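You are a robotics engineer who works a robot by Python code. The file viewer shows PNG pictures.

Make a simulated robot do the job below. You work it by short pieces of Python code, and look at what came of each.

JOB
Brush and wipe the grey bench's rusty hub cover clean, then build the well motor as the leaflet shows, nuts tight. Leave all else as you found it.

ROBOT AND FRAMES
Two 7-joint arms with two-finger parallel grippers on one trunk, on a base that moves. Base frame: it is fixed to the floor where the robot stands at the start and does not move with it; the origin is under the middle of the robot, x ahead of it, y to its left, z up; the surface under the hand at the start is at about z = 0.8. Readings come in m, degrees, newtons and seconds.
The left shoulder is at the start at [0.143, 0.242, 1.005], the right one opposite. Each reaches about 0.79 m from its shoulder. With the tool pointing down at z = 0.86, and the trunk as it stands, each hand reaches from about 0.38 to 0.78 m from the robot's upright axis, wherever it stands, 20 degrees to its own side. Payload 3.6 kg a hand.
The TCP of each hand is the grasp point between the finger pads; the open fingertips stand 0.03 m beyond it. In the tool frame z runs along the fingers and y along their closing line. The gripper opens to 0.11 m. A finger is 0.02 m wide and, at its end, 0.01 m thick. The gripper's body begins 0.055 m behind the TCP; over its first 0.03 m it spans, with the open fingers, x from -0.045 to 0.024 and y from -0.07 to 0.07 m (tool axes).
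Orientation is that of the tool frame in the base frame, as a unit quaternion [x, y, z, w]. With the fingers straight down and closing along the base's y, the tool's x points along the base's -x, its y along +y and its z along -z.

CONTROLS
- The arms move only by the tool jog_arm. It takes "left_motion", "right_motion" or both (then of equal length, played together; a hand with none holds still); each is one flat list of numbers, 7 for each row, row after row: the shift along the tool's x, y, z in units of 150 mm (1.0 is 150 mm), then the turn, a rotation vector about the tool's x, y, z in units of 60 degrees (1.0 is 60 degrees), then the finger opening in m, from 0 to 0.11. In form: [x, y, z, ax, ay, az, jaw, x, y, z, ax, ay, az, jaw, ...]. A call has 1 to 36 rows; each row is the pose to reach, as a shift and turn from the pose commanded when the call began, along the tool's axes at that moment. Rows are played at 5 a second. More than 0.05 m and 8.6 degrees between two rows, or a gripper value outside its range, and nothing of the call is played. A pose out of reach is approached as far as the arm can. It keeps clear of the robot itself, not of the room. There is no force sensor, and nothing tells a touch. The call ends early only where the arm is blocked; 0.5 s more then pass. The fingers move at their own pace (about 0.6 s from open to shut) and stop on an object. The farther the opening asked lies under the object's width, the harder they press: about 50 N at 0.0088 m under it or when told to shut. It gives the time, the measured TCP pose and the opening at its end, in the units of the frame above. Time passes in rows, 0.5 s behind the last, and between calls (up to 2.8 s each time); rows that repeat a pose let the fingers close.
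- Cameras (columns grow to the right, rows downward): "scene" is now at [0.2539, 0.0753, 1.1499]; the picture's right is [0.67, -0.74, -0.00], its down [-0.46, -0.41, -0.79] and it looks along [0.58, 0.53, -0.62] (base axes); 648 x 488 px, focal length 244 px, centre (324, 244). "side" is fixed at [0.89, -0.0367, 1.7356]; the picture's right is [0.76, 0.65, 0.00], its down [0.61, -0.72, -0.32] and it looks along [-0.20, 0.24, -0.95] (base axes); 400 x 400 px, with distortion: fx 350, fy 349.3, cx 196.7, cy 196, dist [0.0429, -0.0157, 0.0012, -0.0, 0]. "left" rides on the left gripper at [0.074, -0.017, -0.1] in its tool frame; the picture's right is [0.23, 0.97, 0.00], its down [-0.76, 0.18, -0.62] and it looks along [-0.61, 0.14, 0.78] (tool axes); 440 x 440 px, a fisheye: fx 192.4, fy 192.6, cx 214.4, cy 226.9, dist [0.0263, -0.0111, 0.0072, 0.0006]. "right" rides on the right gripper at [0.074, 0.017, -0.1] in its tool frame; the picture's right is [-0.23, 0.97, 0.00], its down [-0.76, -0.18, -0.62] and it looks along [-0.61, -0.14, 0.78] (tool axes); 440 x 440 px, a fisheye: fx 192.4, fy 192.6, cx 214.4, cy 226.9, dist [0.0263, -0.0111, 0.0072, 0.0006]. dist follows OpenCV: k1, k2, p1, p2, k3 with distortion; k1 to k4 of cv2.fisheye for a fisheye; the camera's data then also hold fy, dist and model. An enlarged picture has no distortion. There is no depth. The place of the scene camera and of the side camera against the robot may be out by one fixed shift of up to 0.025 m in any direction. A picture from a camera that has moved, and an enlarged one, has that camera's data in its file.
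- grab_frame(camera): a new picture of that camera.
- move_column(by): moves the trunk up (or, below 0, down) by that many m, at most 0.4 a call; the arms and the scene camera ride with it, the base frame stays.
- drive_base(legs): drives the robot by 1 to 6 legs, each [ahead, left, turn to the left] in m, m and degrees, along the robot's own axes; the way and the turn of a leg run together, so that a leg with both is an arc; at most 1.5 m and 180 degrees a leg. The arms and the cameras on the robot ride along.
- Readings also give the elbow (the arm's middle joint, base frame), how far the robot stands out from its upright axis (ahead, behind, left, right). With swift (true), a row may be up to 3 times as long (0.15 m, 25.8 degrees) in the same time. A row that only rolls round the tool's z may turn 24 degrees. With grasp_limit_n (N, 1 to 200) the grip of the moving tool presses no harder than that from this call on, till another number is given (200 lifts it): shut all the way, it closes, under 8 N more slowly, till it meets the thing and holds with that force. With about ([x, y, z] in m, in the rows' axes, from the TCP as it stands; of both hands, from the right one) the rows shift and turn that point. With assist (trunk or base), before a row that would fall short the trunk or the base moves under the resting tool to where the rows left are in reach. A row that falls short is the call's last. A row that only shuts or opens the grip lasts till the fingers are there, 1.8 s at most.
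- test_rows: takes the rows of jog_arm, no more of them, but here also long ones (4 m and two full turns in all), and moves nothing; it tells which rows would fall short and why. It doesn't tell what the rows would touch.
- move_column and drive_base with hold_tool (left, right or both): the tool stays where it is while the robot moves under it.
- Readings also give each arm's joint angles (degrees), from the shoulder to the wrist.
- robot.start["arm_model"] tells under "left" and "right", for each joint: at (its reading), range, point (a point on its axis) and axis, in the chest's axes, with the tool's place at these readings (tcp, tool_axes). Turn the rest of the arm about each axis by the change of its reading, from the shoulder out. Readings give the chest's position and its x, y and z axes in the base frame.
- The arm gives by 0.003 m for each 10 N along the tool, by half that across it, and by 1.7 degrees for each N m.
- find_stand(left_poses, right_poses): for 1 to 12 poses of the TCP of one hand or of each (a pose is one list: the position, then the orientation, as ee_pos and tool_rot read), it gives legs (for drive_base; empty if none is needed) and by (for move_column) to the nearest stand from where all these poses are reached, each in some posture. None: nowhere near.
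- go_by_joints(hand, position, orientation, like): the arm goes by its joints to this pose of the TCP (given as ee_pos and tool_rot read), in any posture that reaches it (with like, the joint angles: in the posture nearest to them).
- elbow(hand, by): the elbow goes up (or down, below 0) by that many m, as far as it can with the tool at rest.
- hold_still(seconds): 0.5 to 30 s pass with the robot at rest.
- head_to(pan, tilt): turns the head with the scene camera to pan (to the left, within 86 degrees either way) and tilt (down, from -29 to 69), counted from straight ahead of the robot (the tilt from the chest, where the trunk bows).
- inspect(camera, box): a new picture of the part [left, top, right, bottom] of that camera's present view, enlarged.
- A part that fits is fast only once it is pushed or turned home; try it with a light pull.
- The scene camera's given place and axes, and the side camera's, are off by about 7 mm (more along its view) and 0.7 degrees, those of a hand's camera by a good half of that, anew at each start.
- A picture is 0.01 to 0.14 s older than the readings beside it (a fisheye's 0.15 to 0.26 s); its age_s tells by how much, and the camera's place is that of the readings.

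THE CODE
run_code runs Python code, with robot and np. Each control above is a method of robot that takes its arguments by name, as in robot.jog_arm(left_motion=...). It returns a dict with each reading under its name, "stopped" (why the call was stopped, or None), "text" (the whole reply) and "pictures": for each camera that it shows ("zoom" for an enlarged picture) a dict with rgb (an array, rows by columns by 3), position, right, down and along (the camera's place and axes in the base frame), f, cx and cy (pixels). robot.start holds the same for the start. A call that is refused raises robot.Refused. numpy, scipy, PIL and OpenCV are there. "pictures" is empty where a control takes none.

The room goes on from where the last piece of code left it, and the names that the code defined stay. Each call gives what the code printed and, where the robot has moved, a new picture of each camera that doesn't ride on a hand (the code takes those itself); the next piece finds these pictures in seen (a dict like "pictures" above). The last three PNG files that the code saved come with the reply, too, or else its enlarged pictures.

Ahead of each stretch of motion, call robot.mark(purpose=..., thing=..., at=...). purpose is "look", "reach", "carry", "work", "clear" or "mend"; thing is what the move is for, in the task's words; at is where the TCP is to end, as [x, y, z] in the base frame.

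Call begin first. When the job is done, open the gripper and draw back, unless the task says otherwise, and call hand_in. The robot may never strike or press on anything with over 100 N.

Request:
begin()

```text
The code runs in /workdir/runs/start0.
clock: 0.0
left_ee_pos: [0.3954, 0.4103, 1.0181]
left_tool_rot: [0.001, 1.0, 0.0, 0.0]
left_gripper_width: 0.1101
left_joint angles: [14.1, 100.7, 40.3, 116.8, -126.0, 151.3, 154.1]
left_elbow: [0.1724, 0.5455, 1.0801]
right_ee_pos: [0.4737, 0.0368, 0.9409]
right_tool_rot: [0.0, 1.0, 0.0, 0.0]
right_gripper_width: 0.1098
right_joint angles: [125.8, 6.8, -83.9, 94.7, -114.1, 118.9, -130.5]
right_elbow: [0.4422, -0.2484, 1.0901]
trunk travel left (down, up): [-0.125, 0.638]
robot x, y, heading: [-0.0012, 0.0003, 0.3]
stands out: [0.533, 0.28, 0.615, 0.31]
chest position: [0.1248, 0.0008, 1.012]
chest axes: [[0.9384, -0.0001, -0.3456], [0.0, 1.0, -0.0002], [0.3456, 0.0002, 0.9384]]
head pan, tilt: [42.0, 38.2]
at 0 s; pictures: scene, side
```

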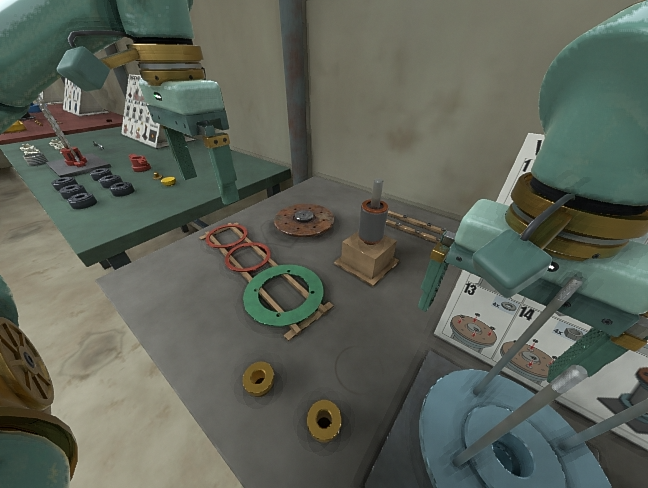

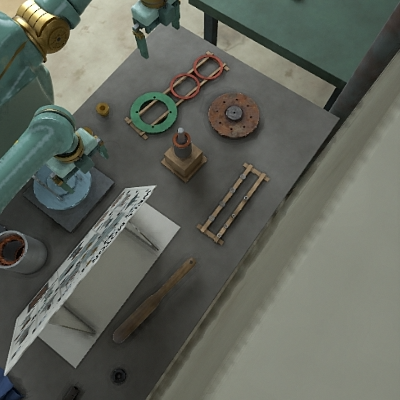

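```python
import json
from PIL import Image
print({k:v for k,v in robot.start.items() if k not in ('pictures','arm_model','text')})
print(robot.start['arm_model'])
for k,p in robot.start['pictures'].items():
    print(k,{a:b for a,b in p.items() if a!='rgb'})
def save(p,name,scale=1):
    im=Image.fromarray(np.asarray(p['rgb']).astype('uint8'))
    if scale!=1: im=im.resize((int(im.width*scale),int(im.height*scale)),Image.LANCZOS)
    im.save(name)
r=robot.grab_frame(camera='left'); save(r['pictures']['left'],'l.png',2)
r=robot.grab_frame(camera='right'); save(r['pictures']['right'],'r.png',2)
save(robot.start['pictures']['side'],'side.png',2.5)
```

```text
{'stopped': None, 'clock': 0.0, 'left_ee_pos': [0.3954, 0.4103, 1.0181], 'left_tool_rot': [0.001, 1.0, 0.0, 0.0], 'left_gripper_width': 0.1101, 'left_joint angles': [14.1, 100.7, 40.3, 116.8, -126.0, 151.3, 154.1], 'left_elbow': [0.1724, 0.5455, 1.0801], 'right_ee_pos': [0.4737, 0.0368, 0.9409], 'right_tool_rot': [0.0, 1.0, 0.0, 0.0], 'right_gripper_width': 0.1098, 'right_joint angles': [125.8, 6.8, -83.9, 94.7, -114.1, 118.9, -130.5], 'right_elbow': [0.4422, -0.2484, 1.0901], 'trunk travel left (down, up)': [-0.125, 0.638], 'robot x, y, heading': [-0.0012, 0.0003, 0.3], 'stands out': [0.533, 0.28, 0.615, 0.31], 'chest position': [0.1248, 0.0008, 1.012], 'chest axes': [[0.9384, -0.0001, -0.3456], [0.0, 1.0, -0.0002], [0.3456, 0.0002, 0.9384]], 'head pan, tilt': [42.0, 38.2]}
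{'left': {'at': [14.06, 100.69, 40.25, 116.75, -126.04, 151.29, 154.11], 'range': [[-66.0, 170.0], [-23.0, 147.0], [-147.0, 147.0], [2.0, 144.0], [-164.0, 164.0], [-164.0, 164.0], [-172.0, 172.0]], 'point': [[0.0192, 0.1735, 0.0001], [0.0192, 0.2415, 0.0001], [0.015, 0.3335, 0.017], [0.0222, 0.5446, 0.0797], [0.0788, 0.5179, 0.1534], [0.1852, 0.4103, 0.2777], [0.2042, 0.4103, 0.2261]], 'axis': [[0.0001, -1.0, -0.0002], [0.9699, 0.0, 0.2436], [0.0453, -0.9826, -0.1801], [0.8094, 0.1417, -0.57], [-0.5433, 0.5494, -0.6348], [-0.5278, 0.7792, 0.3382], [-0.346, 0.0004, 0.9383]], 'slides': [False, False, False, False, False, False, False], 'tcp': [0.2509, 0.4103, 0.0995], 'tool_axes': [[-0.9383, -0.0001, -0.346], [0.0, 1.0, -0.0004], [0.346, -0.0004, -0.9383]]}, 'right': {'at': [125.79, 6.76, -83.85, 94.74, -114.05, 118.87, -130.51], 'range': [[-66.0, 170.0], [-23.0, 147.0], [-147.0, 147.0], [2.0, 144.0], [-164.0, 164.0], [-164.0, 164.0], [-172.0, 172.0]], 'point': [[0.0193, -0.1739, 0.0001], [0.0193, -0.2419, 0.0], [0.0946, -0.253, 0.0544], [0.2714, -0.2499, 0.1859], [0.2917, -0.1594, 0.2131], [0.285, 0.0352, 0.234], [0.304, 0.0353, 0.1824]], 'axis': [[0.0001, -1.0, -0.0002], [0.5853, 0.0002, -0.8108], [0.8052, -0.1178, 0.5812], [-0.5922, -0.1066, 0.7987], [-0.0345, 0.9937, 0.107], [-0.4449, 0.5629, -0.6966], [0.3456, 0.0005, -0.9384]], 'slides': [False, False, False, False, False, False, False], 'tcp': [0.3506, 0.0353, 0.0557], 'tool_axes': [[-0.9384, 0.0003, -0.3456], [0.0001, 1.0, 0.0005], [0.3456, 0.0005, -0.9384]]}}
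scene {'position': array([0.2539, 0.0753, 1.1499]), 'right': array([ 6.692e-01, -7.431e-01, -3.000e-04]), 'down': array([-0.4605, -0.4144, -0.785 ]), 'along': array([ 0.5832,  0.5254, -0.6195]), 'f': 244.1, 'cx': 324.0, 'cy': 244.0, 'age_s': 0.013}
right {'position': array([0.3995, 0.053 , 1.0416]), 'right': array([ 2.260e-01,  9.741e-01, -7.000e-04]), 'down': array([ 0.7623, -0.1763,  0.6228]), 'along': array([ 0.6065, -0.1413, -0.7824]), 'f': 192.4, 'cx': 214.4, 'cy': 226.9, 'fy': 192.6, 'dist': array([ 0.0263, -0.0111,  0.0072,  0.0006]), 'model': 'fisheye', 'age_s': 0.182}
left {'position': array([0.3231, 0.3942, 1.1186]), 'right': array([-0.2262,  0.9741, -0.0015]), 'down': array([0.7609, 0.1777, 0.6241]), 'along': array([ 0.6082,  0.14  , -0.7813]), 'f': 192.4, 'cx': 214.4, 'cy': 226.9, 'fy': 192.6, 'dist': array([ 0.0263, -0.0111,  0.0072,  0.0006]), 'model': 'fisheye', 'age_s': 0.178}
side {'position': array([ 0.89  , -0.0367,  1.7356]), 'right': array([0.7628, 0.6467, 0.    ]), 'down': array([ 0.6137, -0.7239, -0.3151]), 'along': array([-0.2038,  0.2403, -0.9491]), 'f': 350.0, 'cx': 196.7, 'cy': 196.0, 'fy': 349.3, 'dist': array([ 0.0429, -0.0157,  0.0012, -0.    ,  0.    ]), 'model': 'radial', 'age_s': 0.069}
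at 0 s; pictures: l.png, r.png, side.png
```

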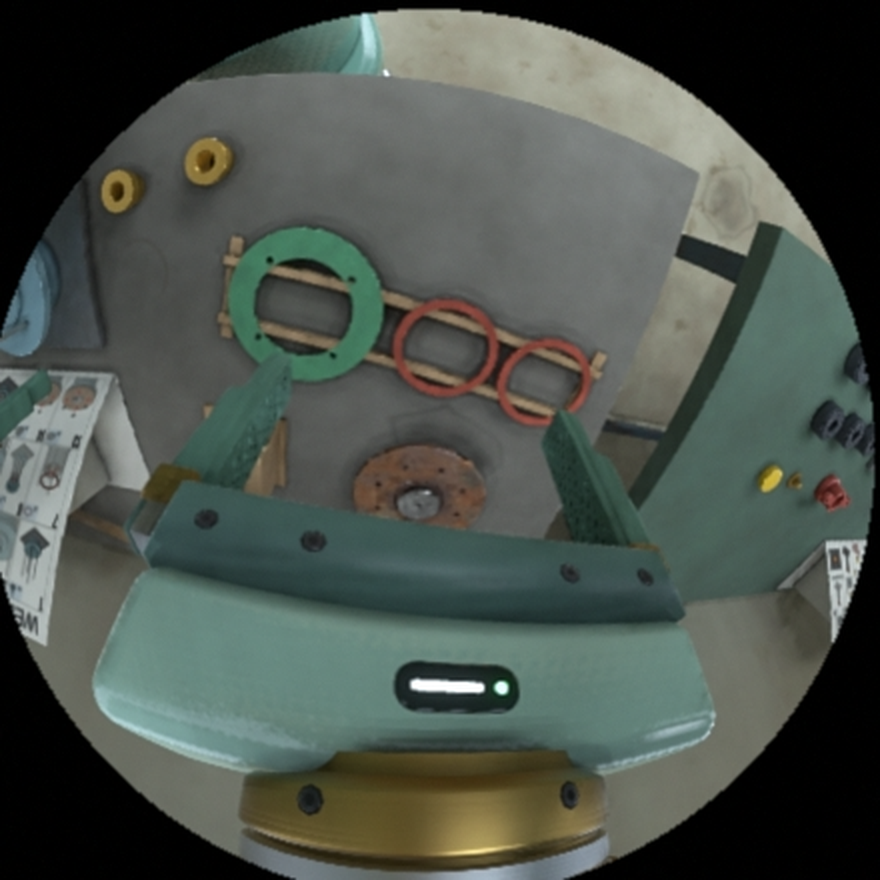

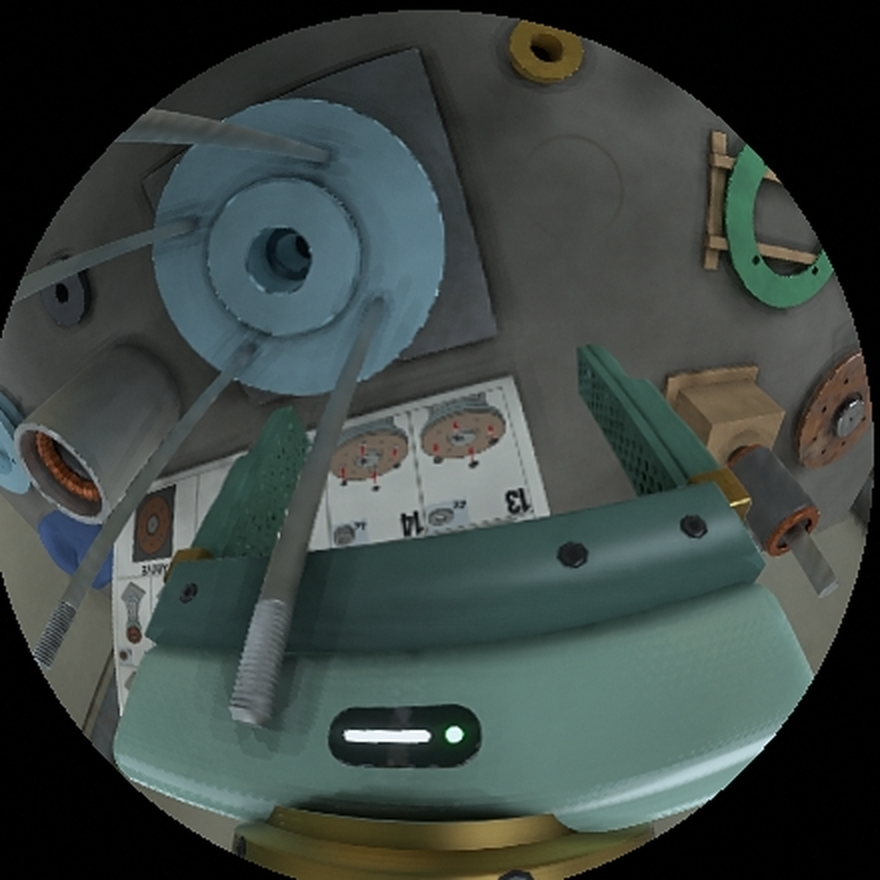

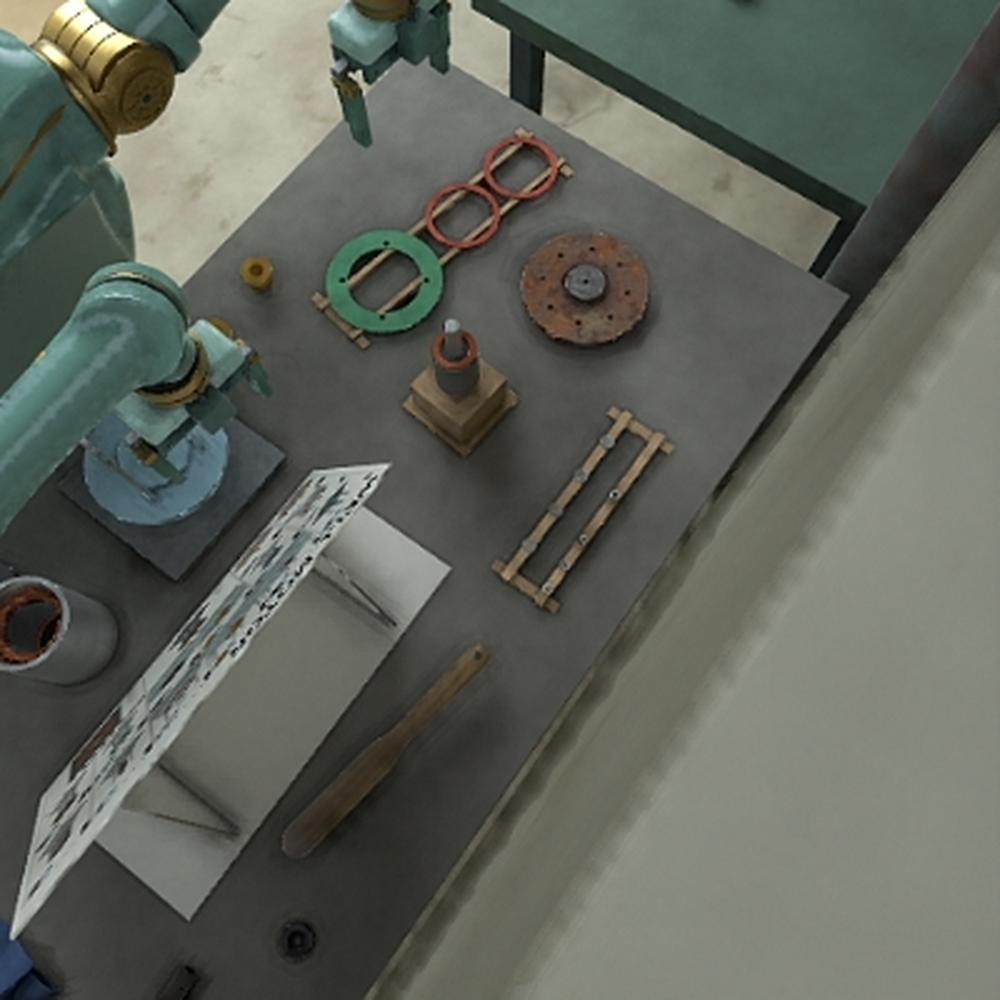

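```python
robot.mark(purpose='look',thing='leaflet',at=[0.4737,0.0368,0.9409])
r=robot.head_to(pan=-22,tilt=25)
print(r['text'])
```

```text
clock: 1.7
left_ee_pos: [0.3953, 0.4099, 1.0185]
left_tool_rot: [0.001, 1.0, -0.001, -0.001]
left_gripper_width: 0.1101
left_joint angles: [14.0, 100.8, 40.3, 116.7, -125.9, 151.2, 154.2]
left_elbow: [0.1726, 0.5457, 1.0782]
right_ee_pos: [0.4736, 0.0364, 0.9413]
right_tool_rot: [0.0, 1.0, 0.0, -0.001]
right_gripper_width: 0.1098
right_joint angles: [125.8, 6.8, -83.8, 94.8, -114.0, 118.9, -130.6]
right_elbow: [0.4422, -0.2484, 1.0901]
trunk travel left (down, up): [-0.125, 0.638]
robot x, y, heading: [-0.0012, 0.0003, 0.3]
stands out: [0.533, 0.28, 0.615, 0.31]
chest position: [0.1248, 0.0008, 1.012]
chest axes: [[0.9384, -0.0001, -0.3456], [0.0, 1.0, -0.0002], [0.3456, 0.0002, 0.9384]]
head pan, tilt: [-22.0, 25.1]
at 2 s; pictures: scene, side
```

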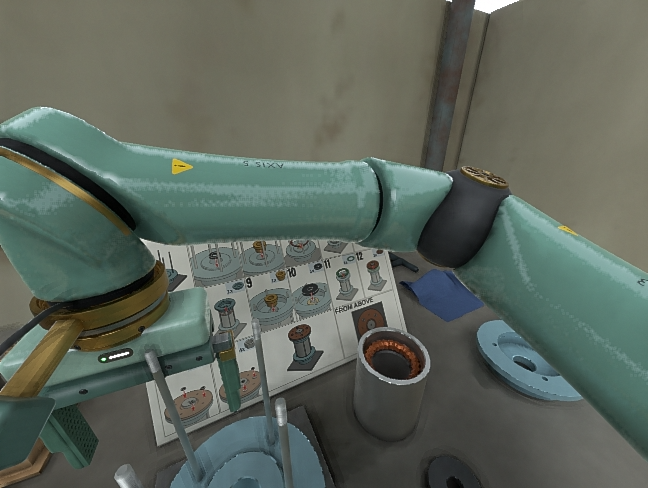

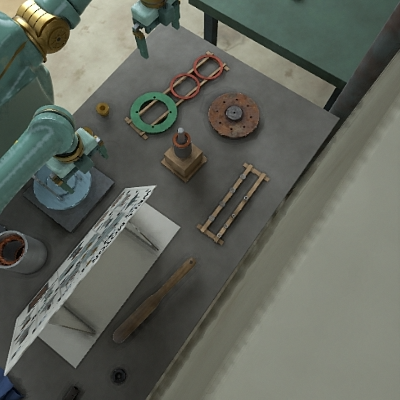

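```python
import cv2
from scipy.spatial.transform import Rotation as Rot
def ray(p,u,v):
    f=p['f']; fy=p.get('fy',f); m=p.get('model')
    K=np.array([[f,0,p['cx']],[0,fy,p['cy']],[0,0,1.]])
    if m=='fisheye':
        x=(u-p['cx'])/f; y=(v-p['cy'])/fy; td=np.hypot(x,y); k=p['dist']; t=td
        for _ in range(30):
            g=t*(1+k[0]*t**2+k[1]*t**4+k[2]*t**6+k[3]*t**8)-td
            dg=1+3*k[0]*t**2+5*k[1]*t**4+7*k[2]*t**6+9*k[3]*t**8
            t-=g/dg
        d=np.array([np.sin(t)*x/max(td,1e-9),np.sin(t)*y/max(td,1e-9),np.cos(t)])
    elif m=='radial':
        q=cv2.undistortPoints(np.array([[[u,v]]],float),K,np.array(p['dist'],float))[0,0]; d=np.array([q[0],q[1],1])
    else:
        d=np.array([(u-p['cx'])/f,(v-p['cy'])/fy,1])
    w=d[0]*np.array(p['right'])+d[1]*np.array(p['down'])+d[2]*np.array(p['along'])
    return np.array(p['position'],float),w/np.linalg.norm(w)
def onz(p,u,v,z):
    o,d=ray(p,u,v); return o+d*(z-o[2])/d[2]
def proj(p,X):
    X=np.atleast_2d(X)-np.array(p['position']); c=np.stack([X@p['right'],X@p['down'],X@p['along']],1)
    f=p['f']; fy=p.get('fy',f); m=p.get('model')
    if m=='fisheye':
        r=np.hypot(c[:,0],c[:,1]); t=np.arctan2(r,c[:,2]); k=p['dist']
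        td=t*(1+k[0]*t**2+k[1]*t**4+k[2]*t**6+k[3]*t**8); x=c[:,0]/np.maximum(r,1e-9)*td; y=c[:,1]/np.maximum(r,1e-9)*td
    else:
        x=c[:,0]/c[:,2]; y=c[:,1]/c[:,2]
        if m=='radial':
            k=p['dist']; r2=x*x+y*y; s=1+k[0]*r2+k[1]*r2**2+k[4]*r2**3
            x,y=x*s+2*k[2]*x*y+k[3]*(r2+2*x*x), y*s+k[2]*(r2+2*y*y)+2*k[3]*x*y
    return np.stack([f*x+p['cx'],fy*y+p['cy']],1)
def tri(obs):
    A=np.zeros((3,3)); b=np.zeros(3); R=[]
    for p,u,v in obs:
        o,d=ray(p,u,v); M=np.eye(3)-np.outer(d,d); A+=M; b+=M@o; R.append((o,d))
    X=np.linalg.solve(A,b)
    return X,[float(np.linalg.norm(np.cross(X-o,d))) for o,d in R]
np.set_printoptions(precision=4,suppress=True,linewidth=160)
S0=robot.start['pictures']['scene']; D0=robot.start['pictures']['side']; L0=robot.start['pictures']['left']; R0=robot.start['pictures']['right']; S1=seen['scene']
print('cover knob',tri([(S0,304,214),(D0,234,112.6),(L0,210,251)]))
print('table corner',tri([(S0,98,279),(D0,164,23),(L0,349,87)]))
print('bush1',tri([(S0,258,375),(D0,102.5,108),(L0,104,80)]))
print('bush2',tri([(S0,324,417),(R0,273,24),(L0,59,95)]))
print('rotor tip',tri([(S0,378,181),(D0,180.5,130),(R0,413,295)]))
for n,(u,v) in dict(brush_h=(192,262),brush_e=(118,338),nutrack0=(248,164),nutrack1=(220,243),blk=(119,376),blk2=(75,390),cloth=(5,390),tfar=(339,118)).items():
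    print(n,onz(D0,u,v,0.8))
for n,(u,v) in dict(cloth=(445,295),bell=(525,365),blk=(455,480),stator=(388,415),leafL=(157,445),leafR=(408,340)).items():
    print(n,onz(S1,u,v,0.8))
print('base',onz(R0,143,129,0.83))
```

```text
cover knob (array([0.6101, 0.4567, 0.8344]), [0.004448704691724248, 0.003999281125083713, 0.005845443970437391])
table corner (array([0.2181, 0.5932, 0.8146]), [0.011925791956103363, 0.006931193089014595, 0.010005076456691691])
bush1 (array([0.308 , 0.2259, 0.8315]), [0.007491366115749898, 0.004611744143728167, 0.008734768576415293])
bush2 (array([0.3303, 0.1341, 0.8249]), [0.0075921452520259685, 0.004930993327161919, 0.007398571691078194])
rotor tip (array([0.5935, 0.2552, 0.9845]), [0.00614246219085004, 0.00296639699312329, 0.008282911500380147])
brush_h [0.7988 0.0516 0.8   ]
brush_e [ 0.7798 -0.2064  0.8   ]
nutrack0 [0.7392 0.3713 0.8   ]
nutrack1 [0.8233 0.1389 0.8   ]
blk [ 0.8403 -0.264   0.8   ]
blk2 [ 0.7818 -0.3506  0.8   ]
cloth [ 0.6565 -0.4542  0.8   ]
tfar [0.8557 0.6675 0.8   ]
cloth [ 0.6355 -0.5161  0.8   ]
bell [ 0.4292 -0.4878  0.8   ]
blk [ 0.3588 -0.2438  0.8   ]
stator [ 0.4498 -0.2133  0.8   ]
leafL [0.5324 0.0917 0.8   ]
leafR [ 0.5526 -0.3333  0.8   ]
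base [ 0.412  -0.0306  0.83  ]
at 2 s; pictures: none, as the robot has not moved
```

```python
def zoom(cam,box,name='z.png',scale=1):
    r=robot.inspect(camera=cam,box=[int(b) for b in box]); p=r['pictures']['zoom']
    if name: save(p,name,scale)
    return p
p=zoom('scene',[130,230,430,460],'z1.png'); print(p['rgb'].shape,{a:b for a,b in p.items() if a!='rgb'})
p=zoom('side',[100,40,280,250],'z2.png'); print(p['rgb'].shape,{a:b for a,b in p.items() if a!='rgb'})
p=zoom('side',[0,240,200,400],'z3.png')
print('stud1',tri([(S0,574,283),(S1,151,352),(R0,124,358)]))
print('stud2',tri([(S0,575,373),(S1,123,470)]))
for (u,v) in [(151,352),(256,322),(281,401),(123,470)]:
    print(onz(S1,u,v,1.0))
```

```text
(488, 648, 3) {'position': array([ 0.2839, -0.0455,  1.177 ]), 'right': array([-0.3741, -0.9274,  0.0004]), 'down': array([-0.3937,  0.1584, -0.9055]), 'along': array([ 0.8397, -0.3389, -0.4243]), 'f': 517.9, 'cx': 417.4, 'cy': 29.7, 'age_s': 0.017}
(400, 400, 3) {'position': array([ 0.89  , -0.0367,  1.7356]), 'right': array([0.7628, 0.6467, 0.    ]), 'down': array([ 0.6137, -0.7239, -0.3151]), 'along': array([-0.2038,  0.2403, -0.9491]), 'f': 668.8, 'cx': 212.6, 'cy': 296.7, 'age_s': 0.072}
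stud1 (array([0.4432, 0.0233, 1.0329]), [0.004338269597066213, 0.002658904096383672, 0.003324679252269438])
stud2 (array([0.3755, 0.0215, 1.0282]), [0.0005604810147098093, 0.0005604810147098348])
[0.4835 0.0378 1.    ]
[ 0.4868 -0.0529  1.    ]
[ 0.3986 -0.0584  1.    ]
[0.3937 0.0346 1.    ]
at 2 s; pictures: z1.png, z2.png, z3.png
```

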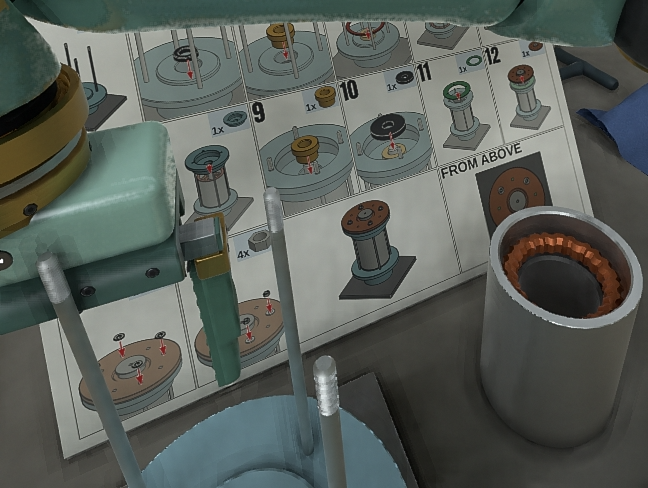

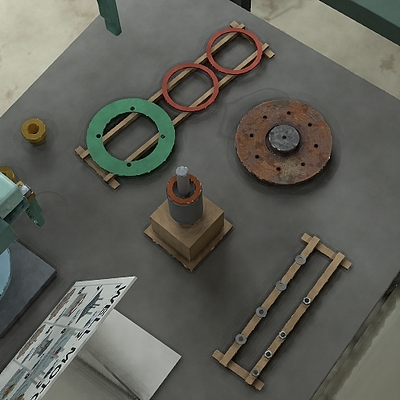

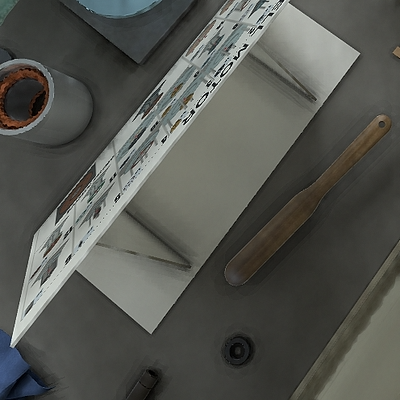

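```python
from scipy.spatial.transform import Slerp
ST={}; CMD={}; JAW={'left':0.11,'right':0.11}
def upd(r):
    for k,v in r.items():
        if k not in ('pictures','text'): ST[k]=v
def meas(h): return np.array(ST[h+'_ee_pos'],float),Rot.from_quat(ST[h+'_tool_rot'])
def sync(h=None):
    for k in ([h] if h else ['left','right']): CMD[k]=meas(k)
upd(r if 'left_ee_pos' in r else robot.start); 
upd(robot.grab_frame(camera='scene')); sync()
DOWN=Rot.from_quat([0,1,0,0])
def ori(yaw=0,tilt=0,roll=0):
    # yaw about base z; tilt>0: fingers point ahead (away along the yawed x); roll about the yawed x
    return Rot.from_euler('z',yaw,degrees=True)*Rot.from_euler('x',roll,degrees=True)*Rot.from_euler('y',-tilt,degrees=True)*DOWN
def plan(h,wps,v=0.04,w=7.5,blend=0.03,start=None,ease=True):
    """wps: list of (pos,rot|None,jaw|None). returns list of (pos,rot,jaw) rows, corners rounded"""
    p0,R0_=start if start else CMD[h]; j0=JAW[h]
    P=[np.array(p0,float)];Rs=[R0_];J=[j0]
    for wp in wps:
        wp=list(wp)+[None]*(3-len(wp))
        P.append(P[-1] if wp[0] is None else np.array(wp[0],float)); Rs.append(Rs[-1] if wp[1] is None else wp[1]); J.append(J[-1] if wp[2] is None else wp[2])
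    n=len(P)-1
    c=np.array([max(np.linalg.norm(P[i+1]-P[i])/v,np.degrees((Rs[i].inv()*Rs[i+1]).magnitude())/w,1e-3) for i in range(n)])
    T=np.r_[0,np.cumsum(c)]; P=np.array(P); sl=Slerp(T,Rot.concatenate(Rs))
    def pos(t):
        q=np.array([np.interp(t,T,P[:,k]) for k in range(3)])
        for i in range(1,n):
            la=np.linalg.norm(P[i]-P[i-1]); lb=np.linalg.norm(P[i+1]-P[i])
            if la<1e-6 or lb<1e-6 or blend<=0: continue
            d=min(blend,la*0.45,lb*0.45); ta=T[i]-c[i-1]*d/la; tb=T[i]+c[i]*d/lb
            if ta<t<tb:
                s=(t-ta)/(tb-ta); A=P[i]+(P[i-1]-P[i])*d/la; B=P[i]+(P[i+1]-P[i])*d/lb
                q=(1-s)**2*A+2*s*(1-s)*P[i]+s*s*B
        return q
    N=max(1,int(np.ceil(T[-1]-1e-6)))
    if ease and T[-1]>1.5:
        N=int(np.ceil(T[-1]+1)); sp=np.ones(N); sp[0]=0.55; sp[-1]=0.45
    else: sp=np.ones(N)
    ts=np.cumsum(sp)/sp.sum()*T[-1]
    return [(pos(t),sl(min(t,T[-1])),float(np.interp(t,T,J))) for t in ts]
def enc(h,rows):
    p0,R=CMD[h]; out=[]
    for p,Rr,j in rows:
        out+=list(R.inv().apply(p-p0)/0.15)+list((R.inv()*Rr).as_rotvec()/np.radians(60))+[float(np.clip(j,0,0.11))]
    return [float(x) for x in out]
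def report(h):
    p,R=meas(h); pc,Rc=CMD[h]
    print(h,'t=%.1f'%ST['clock'],'pos',p,'err mm',np.round((p-pc)*1000,1),'rot err',np.round(np.degrees((R*Rc.inv()).as_rotvec()),2),'w',ST[h+'_gripper_width'],'q',ST[h+'_joint angles'])
def play(rl=None,rr=None,quiet=False,**kw):
    rows={h:list(x) for h,x in (('left',rl),('right',rr)) if x}
    N=max(len(x) for x in rows.values())
    for h in rows: rows[h]+= [rows[h][-1]]*(N-len(rows[h]))
    i=0
    while i<N:
        k=min(36,N-i)
        # keep the turn of a call under 170 degrees
        for h in rows:
            for m in range(k):
                if np.degrees((CMD[h][1].inv()*rows[h][i+m][1]).magnitude())>170: k=min(k,m); break
        r=robot.jog_arm(**{h+'_motion':enc(h,rows[h][i:i+k]) for h in rows},**kw); upd(r)
        for h in rows:
            CMD[h]=rows[h][i+k-1][:2]; JAW[h]=rows[h][i+k-1][2]
        if r['stopped']:
            print('STOPPED',r['stopped']); print(r['text'])
            for h in rows: report(h); sync(h)
            return r
        i+=k
    if not quiet:
        for h in rows: report(h)
    return r
def move(h,wps,v=0.04,w=7.5,blend=0.03,ease=True,**kw):
    rows=plan(h,wps,v,w,blend,ease=ease)
    return play(rl=rows if h=='left' else None,rr=rows if h=='right' else None,**kw)
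def test(h,wps):
    rows=[];j=JAW[h];R=CMD[h][1]
    for wp in wps:
        wp=list(wp)+[None]*(3-len(wp)); R=wp[1] if wp[1] is not None else R
        rows.append((np.array(wp[0],float),R,j))
    r=robot.test_rows(**{h+'_motion':enc(h,rows)}); print(r['text']); return r
print(CMD)
CMD['right']=(CMD['right'][0],CMD['right'][1])
wps=[([0.476,0.037,1.10],ori(0)),([0.42,-0.42,1.10],ori(-20))]
test('right',wps)
```

```text
{'left': (array([0.3953, 0.4099, 1.0185]), Rotation.from_matrix(array([[-1.   ,  0.002, -0.002],
                            [ 0.002,  1.   , -0.002],
                            [ 0.002, -0.002, -1.   ]]))), 'right': (array([0.4736, 0.0364, 0.9413]), Rotation.from_matrix(array([[-1.   ,  0.   , -0.002],
                            [ 0.   ,  1.   ,  0.   ],
                            [ 0.002,  0.   , -1.   ]])))}
right hand would fall short: row 2 (row 2: joint 1, 7 at its end (1 is at the shoulder); short by 0.122 m and 5.0 degrees; another posture of the arm reaches the last pose; with assist the robot looks for a place from which the rows are in reach)
at 2 s; pictures: scene, side
```

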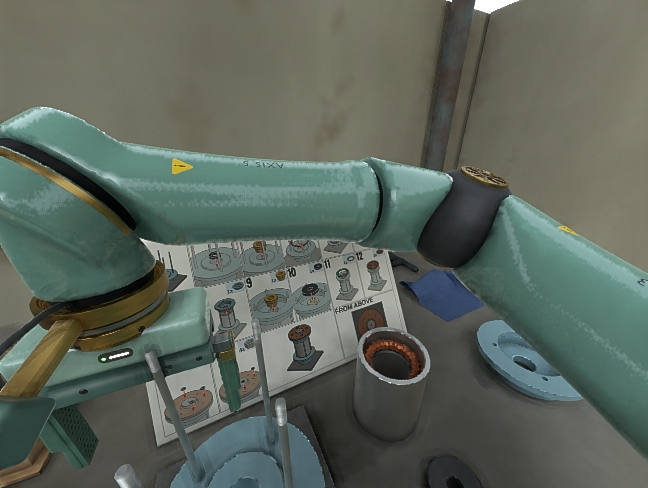

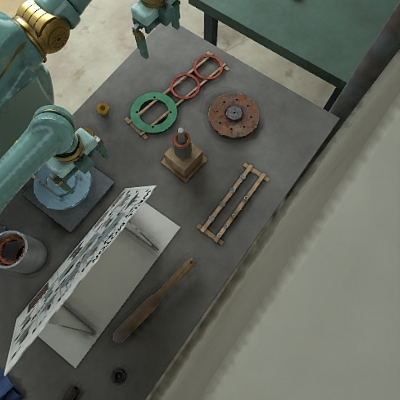

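```python
AM=robot.start['arm_model']
def chest(): return np.array(ST['chest position'],float),np.array(ST['chest axes'],float).T
def fk(h,q,ch=None,full=False):
    m=AM[h]; R=np.eye(3); t=np.zeros(3); pts=[];axs=[]
    for i in range(7):
        a=np.array(m['axis'][i]); a=a/np.linalg.norm(a); p=np.array(m['point'][i])
        pts.append(R@p+t); axs.append(R@a)
        Ri=Rot.from_rotvec(a*np.radians(q[i]-m['at'][i])).as_matrix()
        t=t+R@(p-Ri@p); R=R@Ri
    P=R@np.array(m['tcp'])+t; Rt=R@np.array(m['tool_axes']).T
    cp,cR=ch if ch else chest()
    P=cR@P+cp; Rt=cR@Rt
    if full: return P,Rt,np.array([cR@x+cp for x in pts]),np.array([cR@x for x in axs])
    return P,Rt
for h in ('left','right'):
    P,Rt,pts,axs=fk(h,ST[h+'_joint angles'],full=True); print(P,Rot.from_matrix(Rt).as_quat()); print(pts)
def ik(h,p,R,q0,ch=None,it=80,center=0.0):
    q=np.array(q0,float); lo,hi=np.array(AM[h]['range']).T; Rm=R.as_matrix(); mid=(lo+hi)/2; half=(hi-lo)/2
    for k in range(it):
        P,Rt,pts,axs=fk(h,q,ch,True)
        e=np.r_[p-P,0.3*Rot.from_matrix(Rm@Rt.T).as_rotvec()]
        J=np.vstack([np.cross(axs,P-pts).T,0.3*axs.T])
        Ji=J.T@np.linalg.inv(J@J.T+1e-4*np.eye(6))
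        dq=Ji@e
        if center and k<it-10:
            g=-((q-mid)/half)**5*center; dq+=(np.eye(7)-np.linalg.pinv(J)@J)@g
        elif np.linalg.norm(e)<1e-5: break
        m=np.abs(dq).max()
        if m>0.3: dq*=0.3/m
        q=np.clip(q+np.degrees(dq),lo,hi)
    P,Rt=fk(h,q,ch); e=np.r_[p-P,0.3*Rot.from_matrix(Rm@Rt.T).as_rotvec()]
    return q,np.linalg.norm(e),np.min(np.minimum(q-lo,hi-q))
def allik(h,p,R,ch=None,n=25,show=True):
    lo,hi=np.array(AM[h]['range']).T; rng=np.random.default_rng(0); out=[]
    for i in range(n):
        q,e,m=ik(h,np.array(p,float),R,lo+(hi-lo)*rng.random(7),ch,center=0.3)
        if e<1e-3 and not any(np.abs(q-o[0]).max()<25 for o in out): out.append((q,m,fk(h,q,ch,True)[2][3]))
    out.sort(key=lambda o:-o[1])
    if show:
        for o in out: print(np.round(o[0]),'margin %.0f'%o[1],'elbow',o[2])
    return out
allik('right',[0.42,-0.42,1.10],ori(-20));print()
allik('right',[0.42,-0.42,1.10],ori(20));print()
allik('right',[0.42,-0.42,0.95],ori(0));print()
for yaw in (0,20,45,70):
    print(yaw); test('right',[([0.476,0.037,1.09],ori(0)),([0.45,-0.2,1.09],ori(yaw/2)),([0.42,-0.42,1.05],ori(yaw))])
```

```text
[0.3948 0.4109 1.0189] [-0.0001  1.     -0.0002  0.0001]
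[[0.1429 0.1743 1.0054]
 [0.1429 0.2423 1.0054]
 [0.1448 0.3343 1.0229]
 [0.1733 0.5453 1.0796]
 [0.2519 0.5185 1.1291]
 [0.3947 0.4109 1.2089]
 [0.3947 0.4109 1.1539]]
[0.4727 0.0359 0.9434] [-0.0008  1.      0.0003 -0.0004]
[[ 0.1429 -0.1731  1.0055]
 [ 0.1429 -0.2411  1.0054]
 [ 0.2324 -0.2523  1.0304]
 [ 0.4437 -0.2493  1.0928]
 [ 0.4721 -0.1588  1.1113]
 [ 0.4729  0.0358  1.1334]
 [ 0.4729  0.0359  1.0784]]
[ 146.  -22.   78.   99.  -77. -137.  -15.] margin 1 elbow [ 0.3823 -0.1521  1.187 ]
[147. -22.  78.  99.  -0. 136.  62.] margin 1 elbow [ 0.3808 -0.1516  1.1887]
[ 28. 133.  10.  99. -87. 123. 171.] margin 1 elbow [ 0.1419 -0.4657  1.224 ]

[ 28. 132.  11.  99. -88. 124. 131.] margin 15 elbow [ 0.1431 -0.4687  1.2209]
[ 146.  -22.   78.   99.  -77. -137.  -55.] margin 1 elbow [ 0.3823 -0.1521  1.1869]
[147. -22.  79.  99.  -0. 136.  23.] margin 1 elbow [ 0.3802 -0.1514  1.1894]

[ 121.   86.  -74.  119. -136.  148.  156.] margin 16 elbow [ 0.1899 -0.5504  1.0223]
[  30.  118.   -1.  119.  150. -102.   57.] margin 14 elbow [ 0.148  -0.5179  1.1523]
[  22.  101.   18.  119. -116.  127.  167.] margin 5 elbow [ 0.1684 -0.5462  1.0724]
[ 130.   86.  -84.  119.  163. -146.   94.] margin 1 elbow [ 0.1886 -0.5505  1.0252]
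[ 28. 131.  -9. 119. -78.  86. 172.] margin 0 elbow [ 0.1452 -0.4795  1.2088]

0
right hand would fall short: row 3 (row 3: joint 1, 7 at its end (1 is at the shoulder); short by 0.165 m and 0.0 degrees; another posture of the arm reaches the last pose; with assist the robot looks for a place from which the rows are in reach)
20
right hand would fall short: row 2, 3 (row 2: joint 7 at its end (1 is at the shoulder); short by 0.008 m and 1.0 degrees; another posture of the arm reaches the last pose; with assist the robot looks for a place from which the rows are in reach)
45
right hand would fall short: row 2, 3 (row 2: joint 7 at its end (1 is at the shoulder); short by 0.062 m and 7.0 degrees; another posture of the arm reaches the last pose; with assist the robot looks for a place from which the rows are in reach)
70
right hand would fall short: row 2, 3 (row 2: joint 7 at its end (1 is at the shoulder); short by 0.101 m and 15.0 degrees; another posture of the arm reaches the last pose; with assist the robot looks for a place from which the rows are in reach)
at 2 s; pictures: scene, side
```

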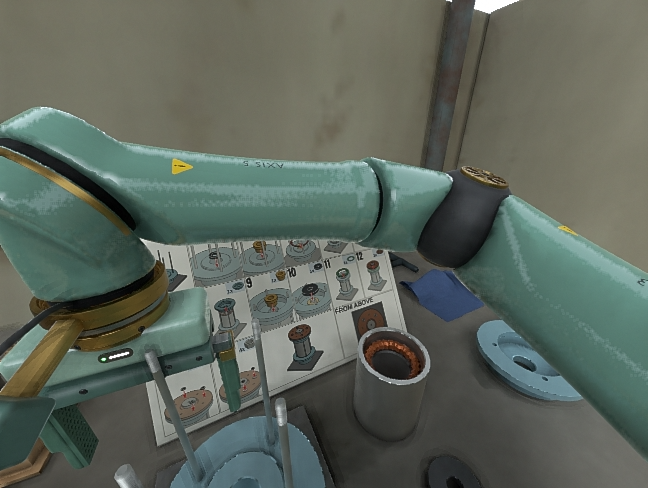

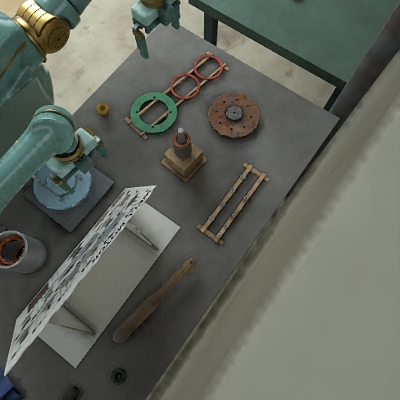

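```python
for tgt in ([0.42,-0.42,1.05],[0.50,-0.45,1.05],[0.55,-0.50,1.02]):
  for yaw in (-45,-70,-90):
    print(tgt,yaw,end=' '); test('right',[([0.476,0.037,1.09],ori(0)),([0.47,-0.2,1.09],ori(yaw/2)),(tgt,ori(yaw))])
def q4(R): return list(R.as_quat())
print(robot.find_stand(right_poses=[[0.79,-0.03,0.83]+q4(ori(0))]))
print(robot.find_stand(left_poses=[[0.79,-0.03,0.83]+q4(ori(0))]))
print(robot.find_stand(left_poses=[[0.41,-0.03,1.25]+q4(ori(0)),[0.41,-0.03,0.9]+q4(ori(0))]))
```

```text
[0.42, -0.42, 1.05] -45 right hand would fall short: row 3 (row 3: joint 1, 6, 7 at its end (1 is at the shoulder); short by 0.019 m and 2.0 degrees; another posture of the arm reaches the last pose; with assist the robot looks for a place from which the rows are in reach)
[0.42, -0.42, 1.05] -70 right hand would fall short: row 3 (row 3: joint 1, 6 at its end (1 is at the shoulder); short by 0.017 m and 2.0 degrees; another posture of the arm reaches the last pose; with assist the robot looks for a place from which the rows are in reach)
[0.42, -0.42, 1.05] -90 right hand would fall short: row 3 (row 3: joint 1, 6 at its end (1 is at the shoulder); short by 0.015 m and 3.0 degrees; another posture of the arm reaches the last pose; with assist the robot looks for a place from which the rows are in reach)
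[0.5, -0.45, 1.05] -45 every row is in reach
[0.5, -0.45, 1.05] -70 every row is in reach
[0.5, -0.45, 1.05] -90 every row is in reach
[0.55, -0.5, 1.02] -45 right hand would fall short: row 3 (row 3: joint 1, 7 at its end (1 is at the shoulder); short by 0.011 m and 1.0 degrees; another posture of the arm reaches the last pose; with assist the robot looks for a place from which the rows are in reach)
[0.55, -0.5, 1.02] -70 every row is in reach
[0.55, -0.5, 1.02] -90 every row is in reach
{'stopped': None, 'text': 'legs: [[0.075, 0.0, 0.0], [0.0, 0.0, 60.0]]\nby: 0.1', 'legs': [[0.075, 0.0, 0.0], [0.0, 0.0, 60.0]], 'by': 0.1, 'pictures': {}}
{'stopped': None, 'text': 'legs: [[0.075, 0.0, 0.0], [0.0, 0.0, -60.0]]\nby: 0.1', 'legs': [[0.075, 0.0, 0.0], [0.0, 0.0, -60.0]], 'by': 0.1, 'pictures': {}}
{'stopped': None, 'text': 'legs: [[0.075, -0.075, 0.0]]\nby: 0.1', 'legs': [[0.075, -0.075, 0.0]], 'by': 0.1, 'pictures': {}}
at 2 s; pictures: scene, side
```

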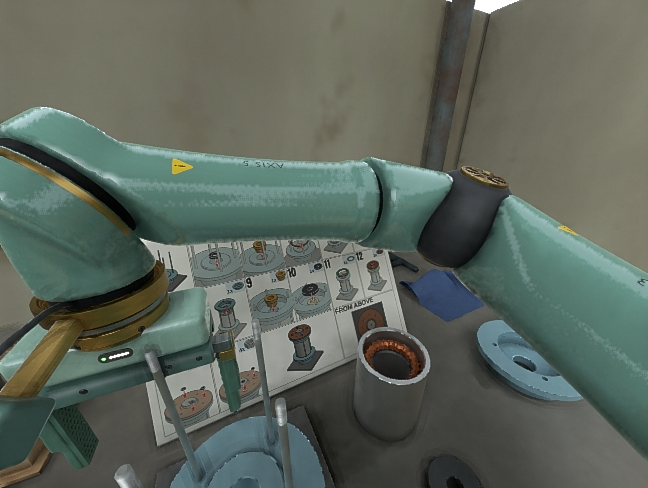

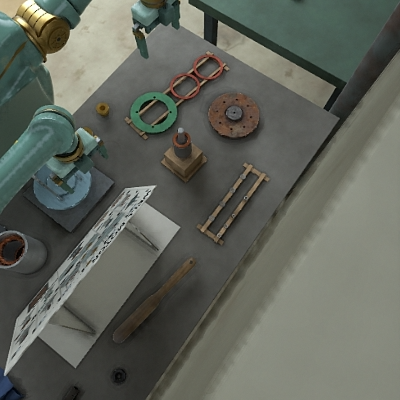

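```python
print('leaf top L',tri([(S0,529,133),(D0,156,185.5)]))
print('leaf bot L',tri([(S0,434,335),(D0,125,188),(S1,157,445),(R0,256,188)]))
robot.mark(purpose='look',thing='leaflet',at=[0.50,-0.47,1.04])
r=move('right',[([0.476,0.037,1.09],ori(0)),([0.47,-0.2,1.09],ori(-35)),([0.50,-0.47,1.04],ori(-70))],blend=0.02)
print(r['text'])
S2=robot.grab_frame(camera='scene')['pictures']['scene']
R2=robot.grab_frame(camera='right')['pictures']['right']; save(R2,'r.png',2)
```

```text
leaf top L (array([0.669 , 0.0994, 1.0687]), [0.003428368998255869, 0.0034283689982558922])
leaf bot L (array([0.5234, 0.0858, 0.8107]), [0.0045696434511383974, 0.0004466653245303373, 0.0023634282114642765, 0.004996963325033604])
right t=6.4 pos [ 0.4984 -0.471   1.0407] err mm [-1.6 -1.   0.7] rot err [-0.03  0.16 -0.05] w 0.1098 q [163.2, 67.7, -118.2, 86.1, -133.2, 148.7, -153.6]
clock: 6.4
left_ee_pos: [0.3952, 0.4102, 1.0179]
left_tool_rot: [0.001, 1.0, 0.0, -0.001]
left_gripper_width: 0.1101
left_joint angles: [13.9, 100.6, 40.2, 116.8, -126.1, 151.2, 154.2]
left_elbow: [0.1726, 0.5457, 1.0782]
right_ee_pos: [0.4984, -0.471, 1.0407]
right_tool_rot: [0.574, 0.819, -0.001, -0.001]
right_gripper_width: 0.1098
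right_joint angles: [163.2, 67.7, -118.2, 86.1, -133.2, 148.7, -153.6]
right_elbow: [0.2388, -0.5212, 1.1135]
right joints allow a turn about the tool's z of: [330.0, -20.0]
trunk travel left (down, up): [-0.125, 0.638]
robot x, y, heading: [-0.0012, 0.0003, 0.3]
stands out: [0.568, 0.28, 0.615, 0.586]
chest position: [0.1244, 0.0006, 1.0125]
chest axes: [[0.9387, 0.0, -0.3448], [0.0, 1.0, 0.0], [0.3448, 0.0, 0.9387]]
head pan, tilt: [-22.0, 25.1]
at 6 s; pictures: scene, side, r.png
```

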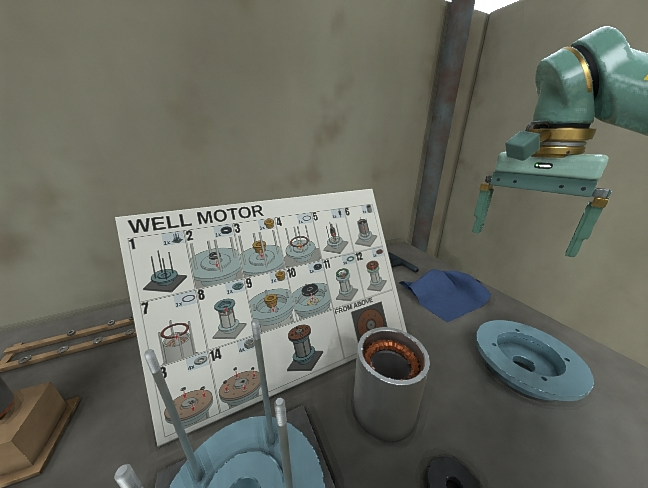

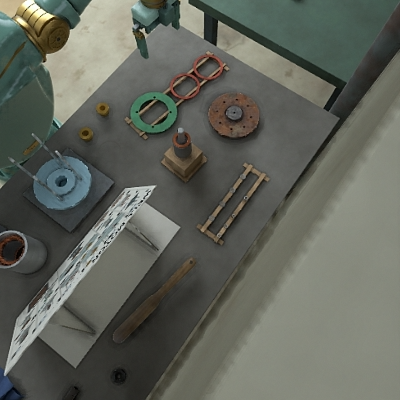

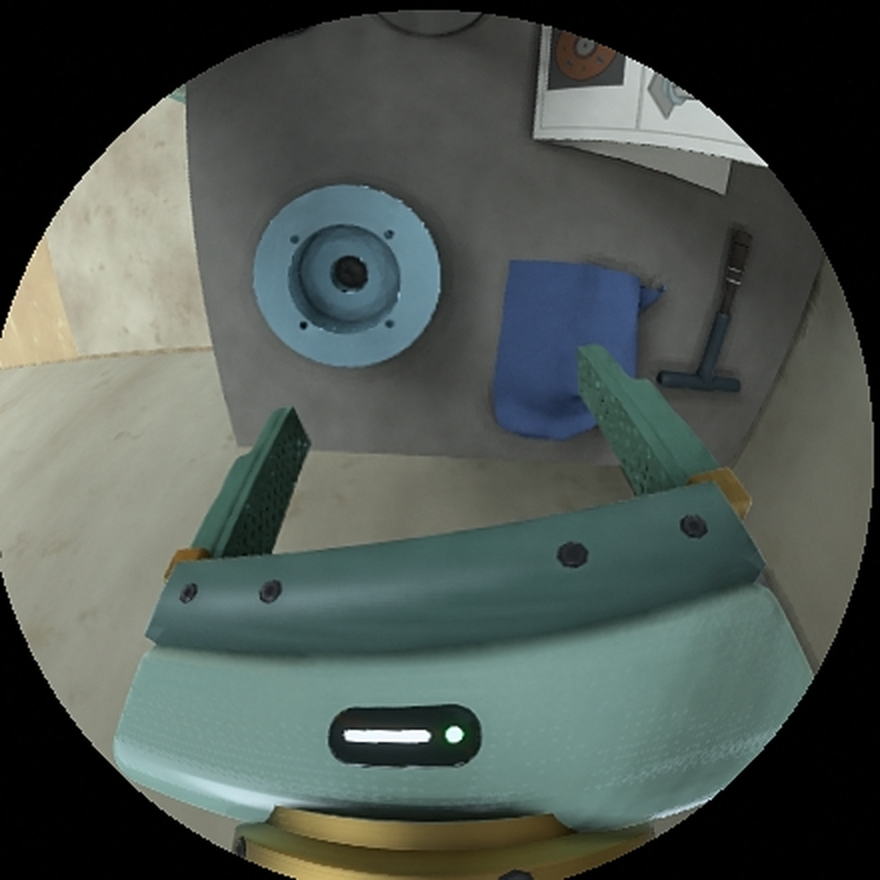

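```python
p=zoom('scene',[115,195,255,300],'z1.png',1.6)
p=zoom('scene',[235,185,385,298],'z2.png',1.6)
p=zoom('scene',[135,275,295,395],'z3.png',1.6)
```

```text
at 6 s; pictures: z1.png, z2.png, z3.png
```

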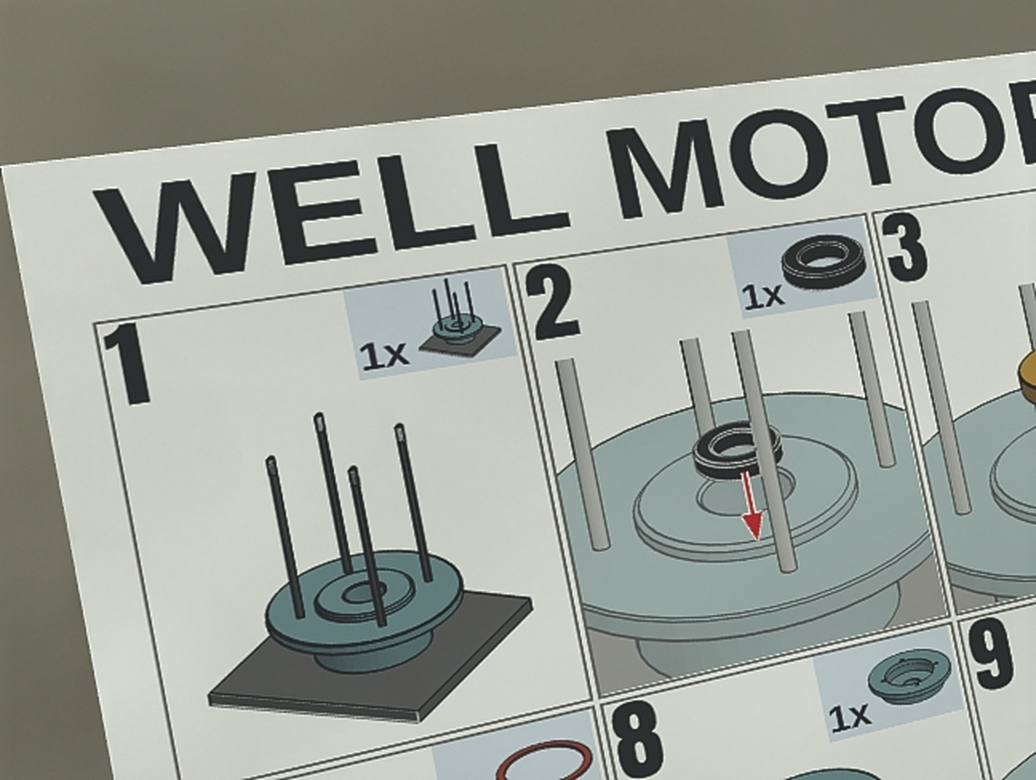

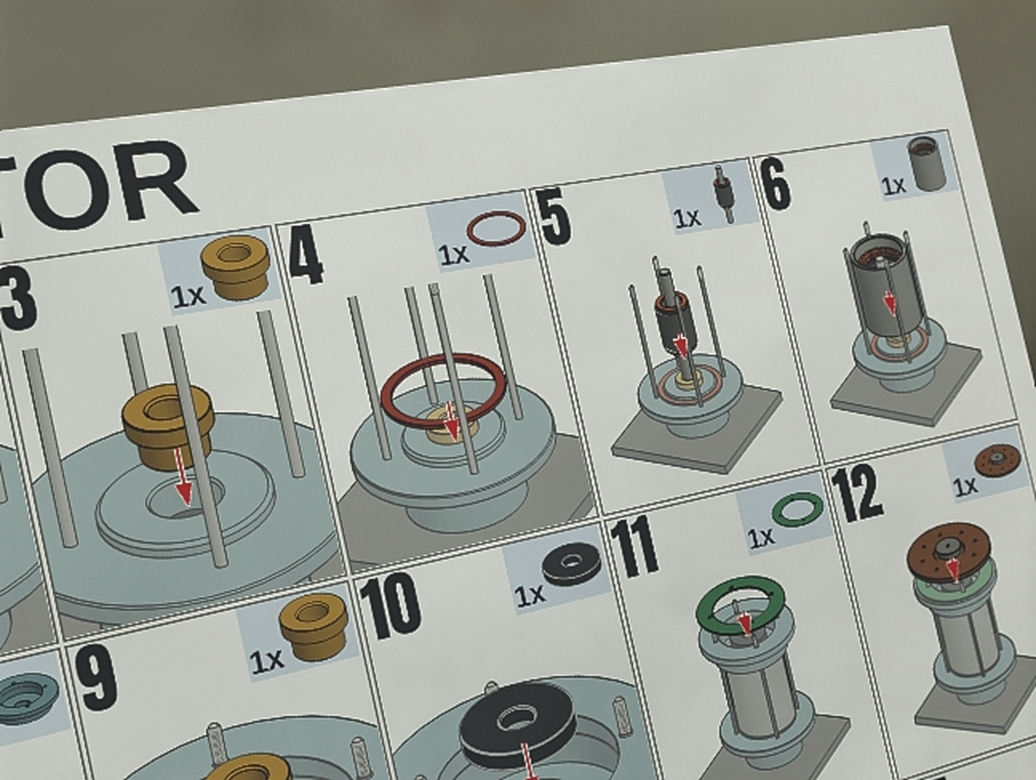

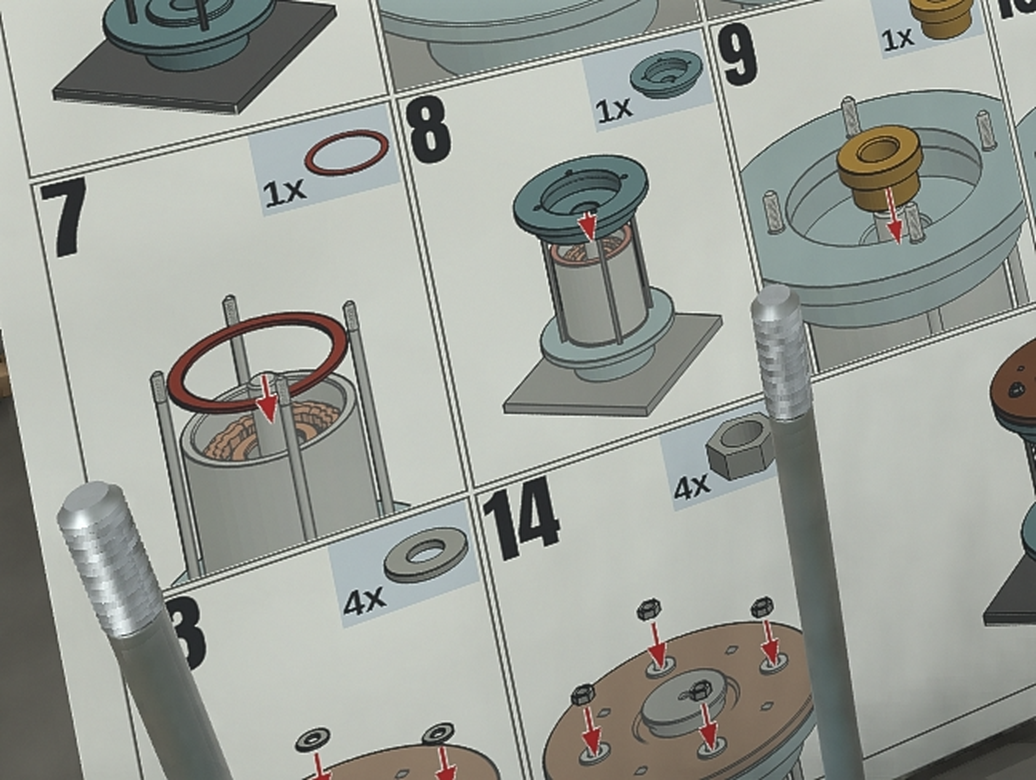

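```python
p=zoom('scene',[240,245,400,365],'z1.png',1.6)
p=zoom('scene',[145,335,285,440],'z2.png',1.6)
p=zoom('scene',[280,290,400,380],'z3.png',1.6)
```

```text
at 6 s; pictures: z1.png, z2.png, z3.png
```

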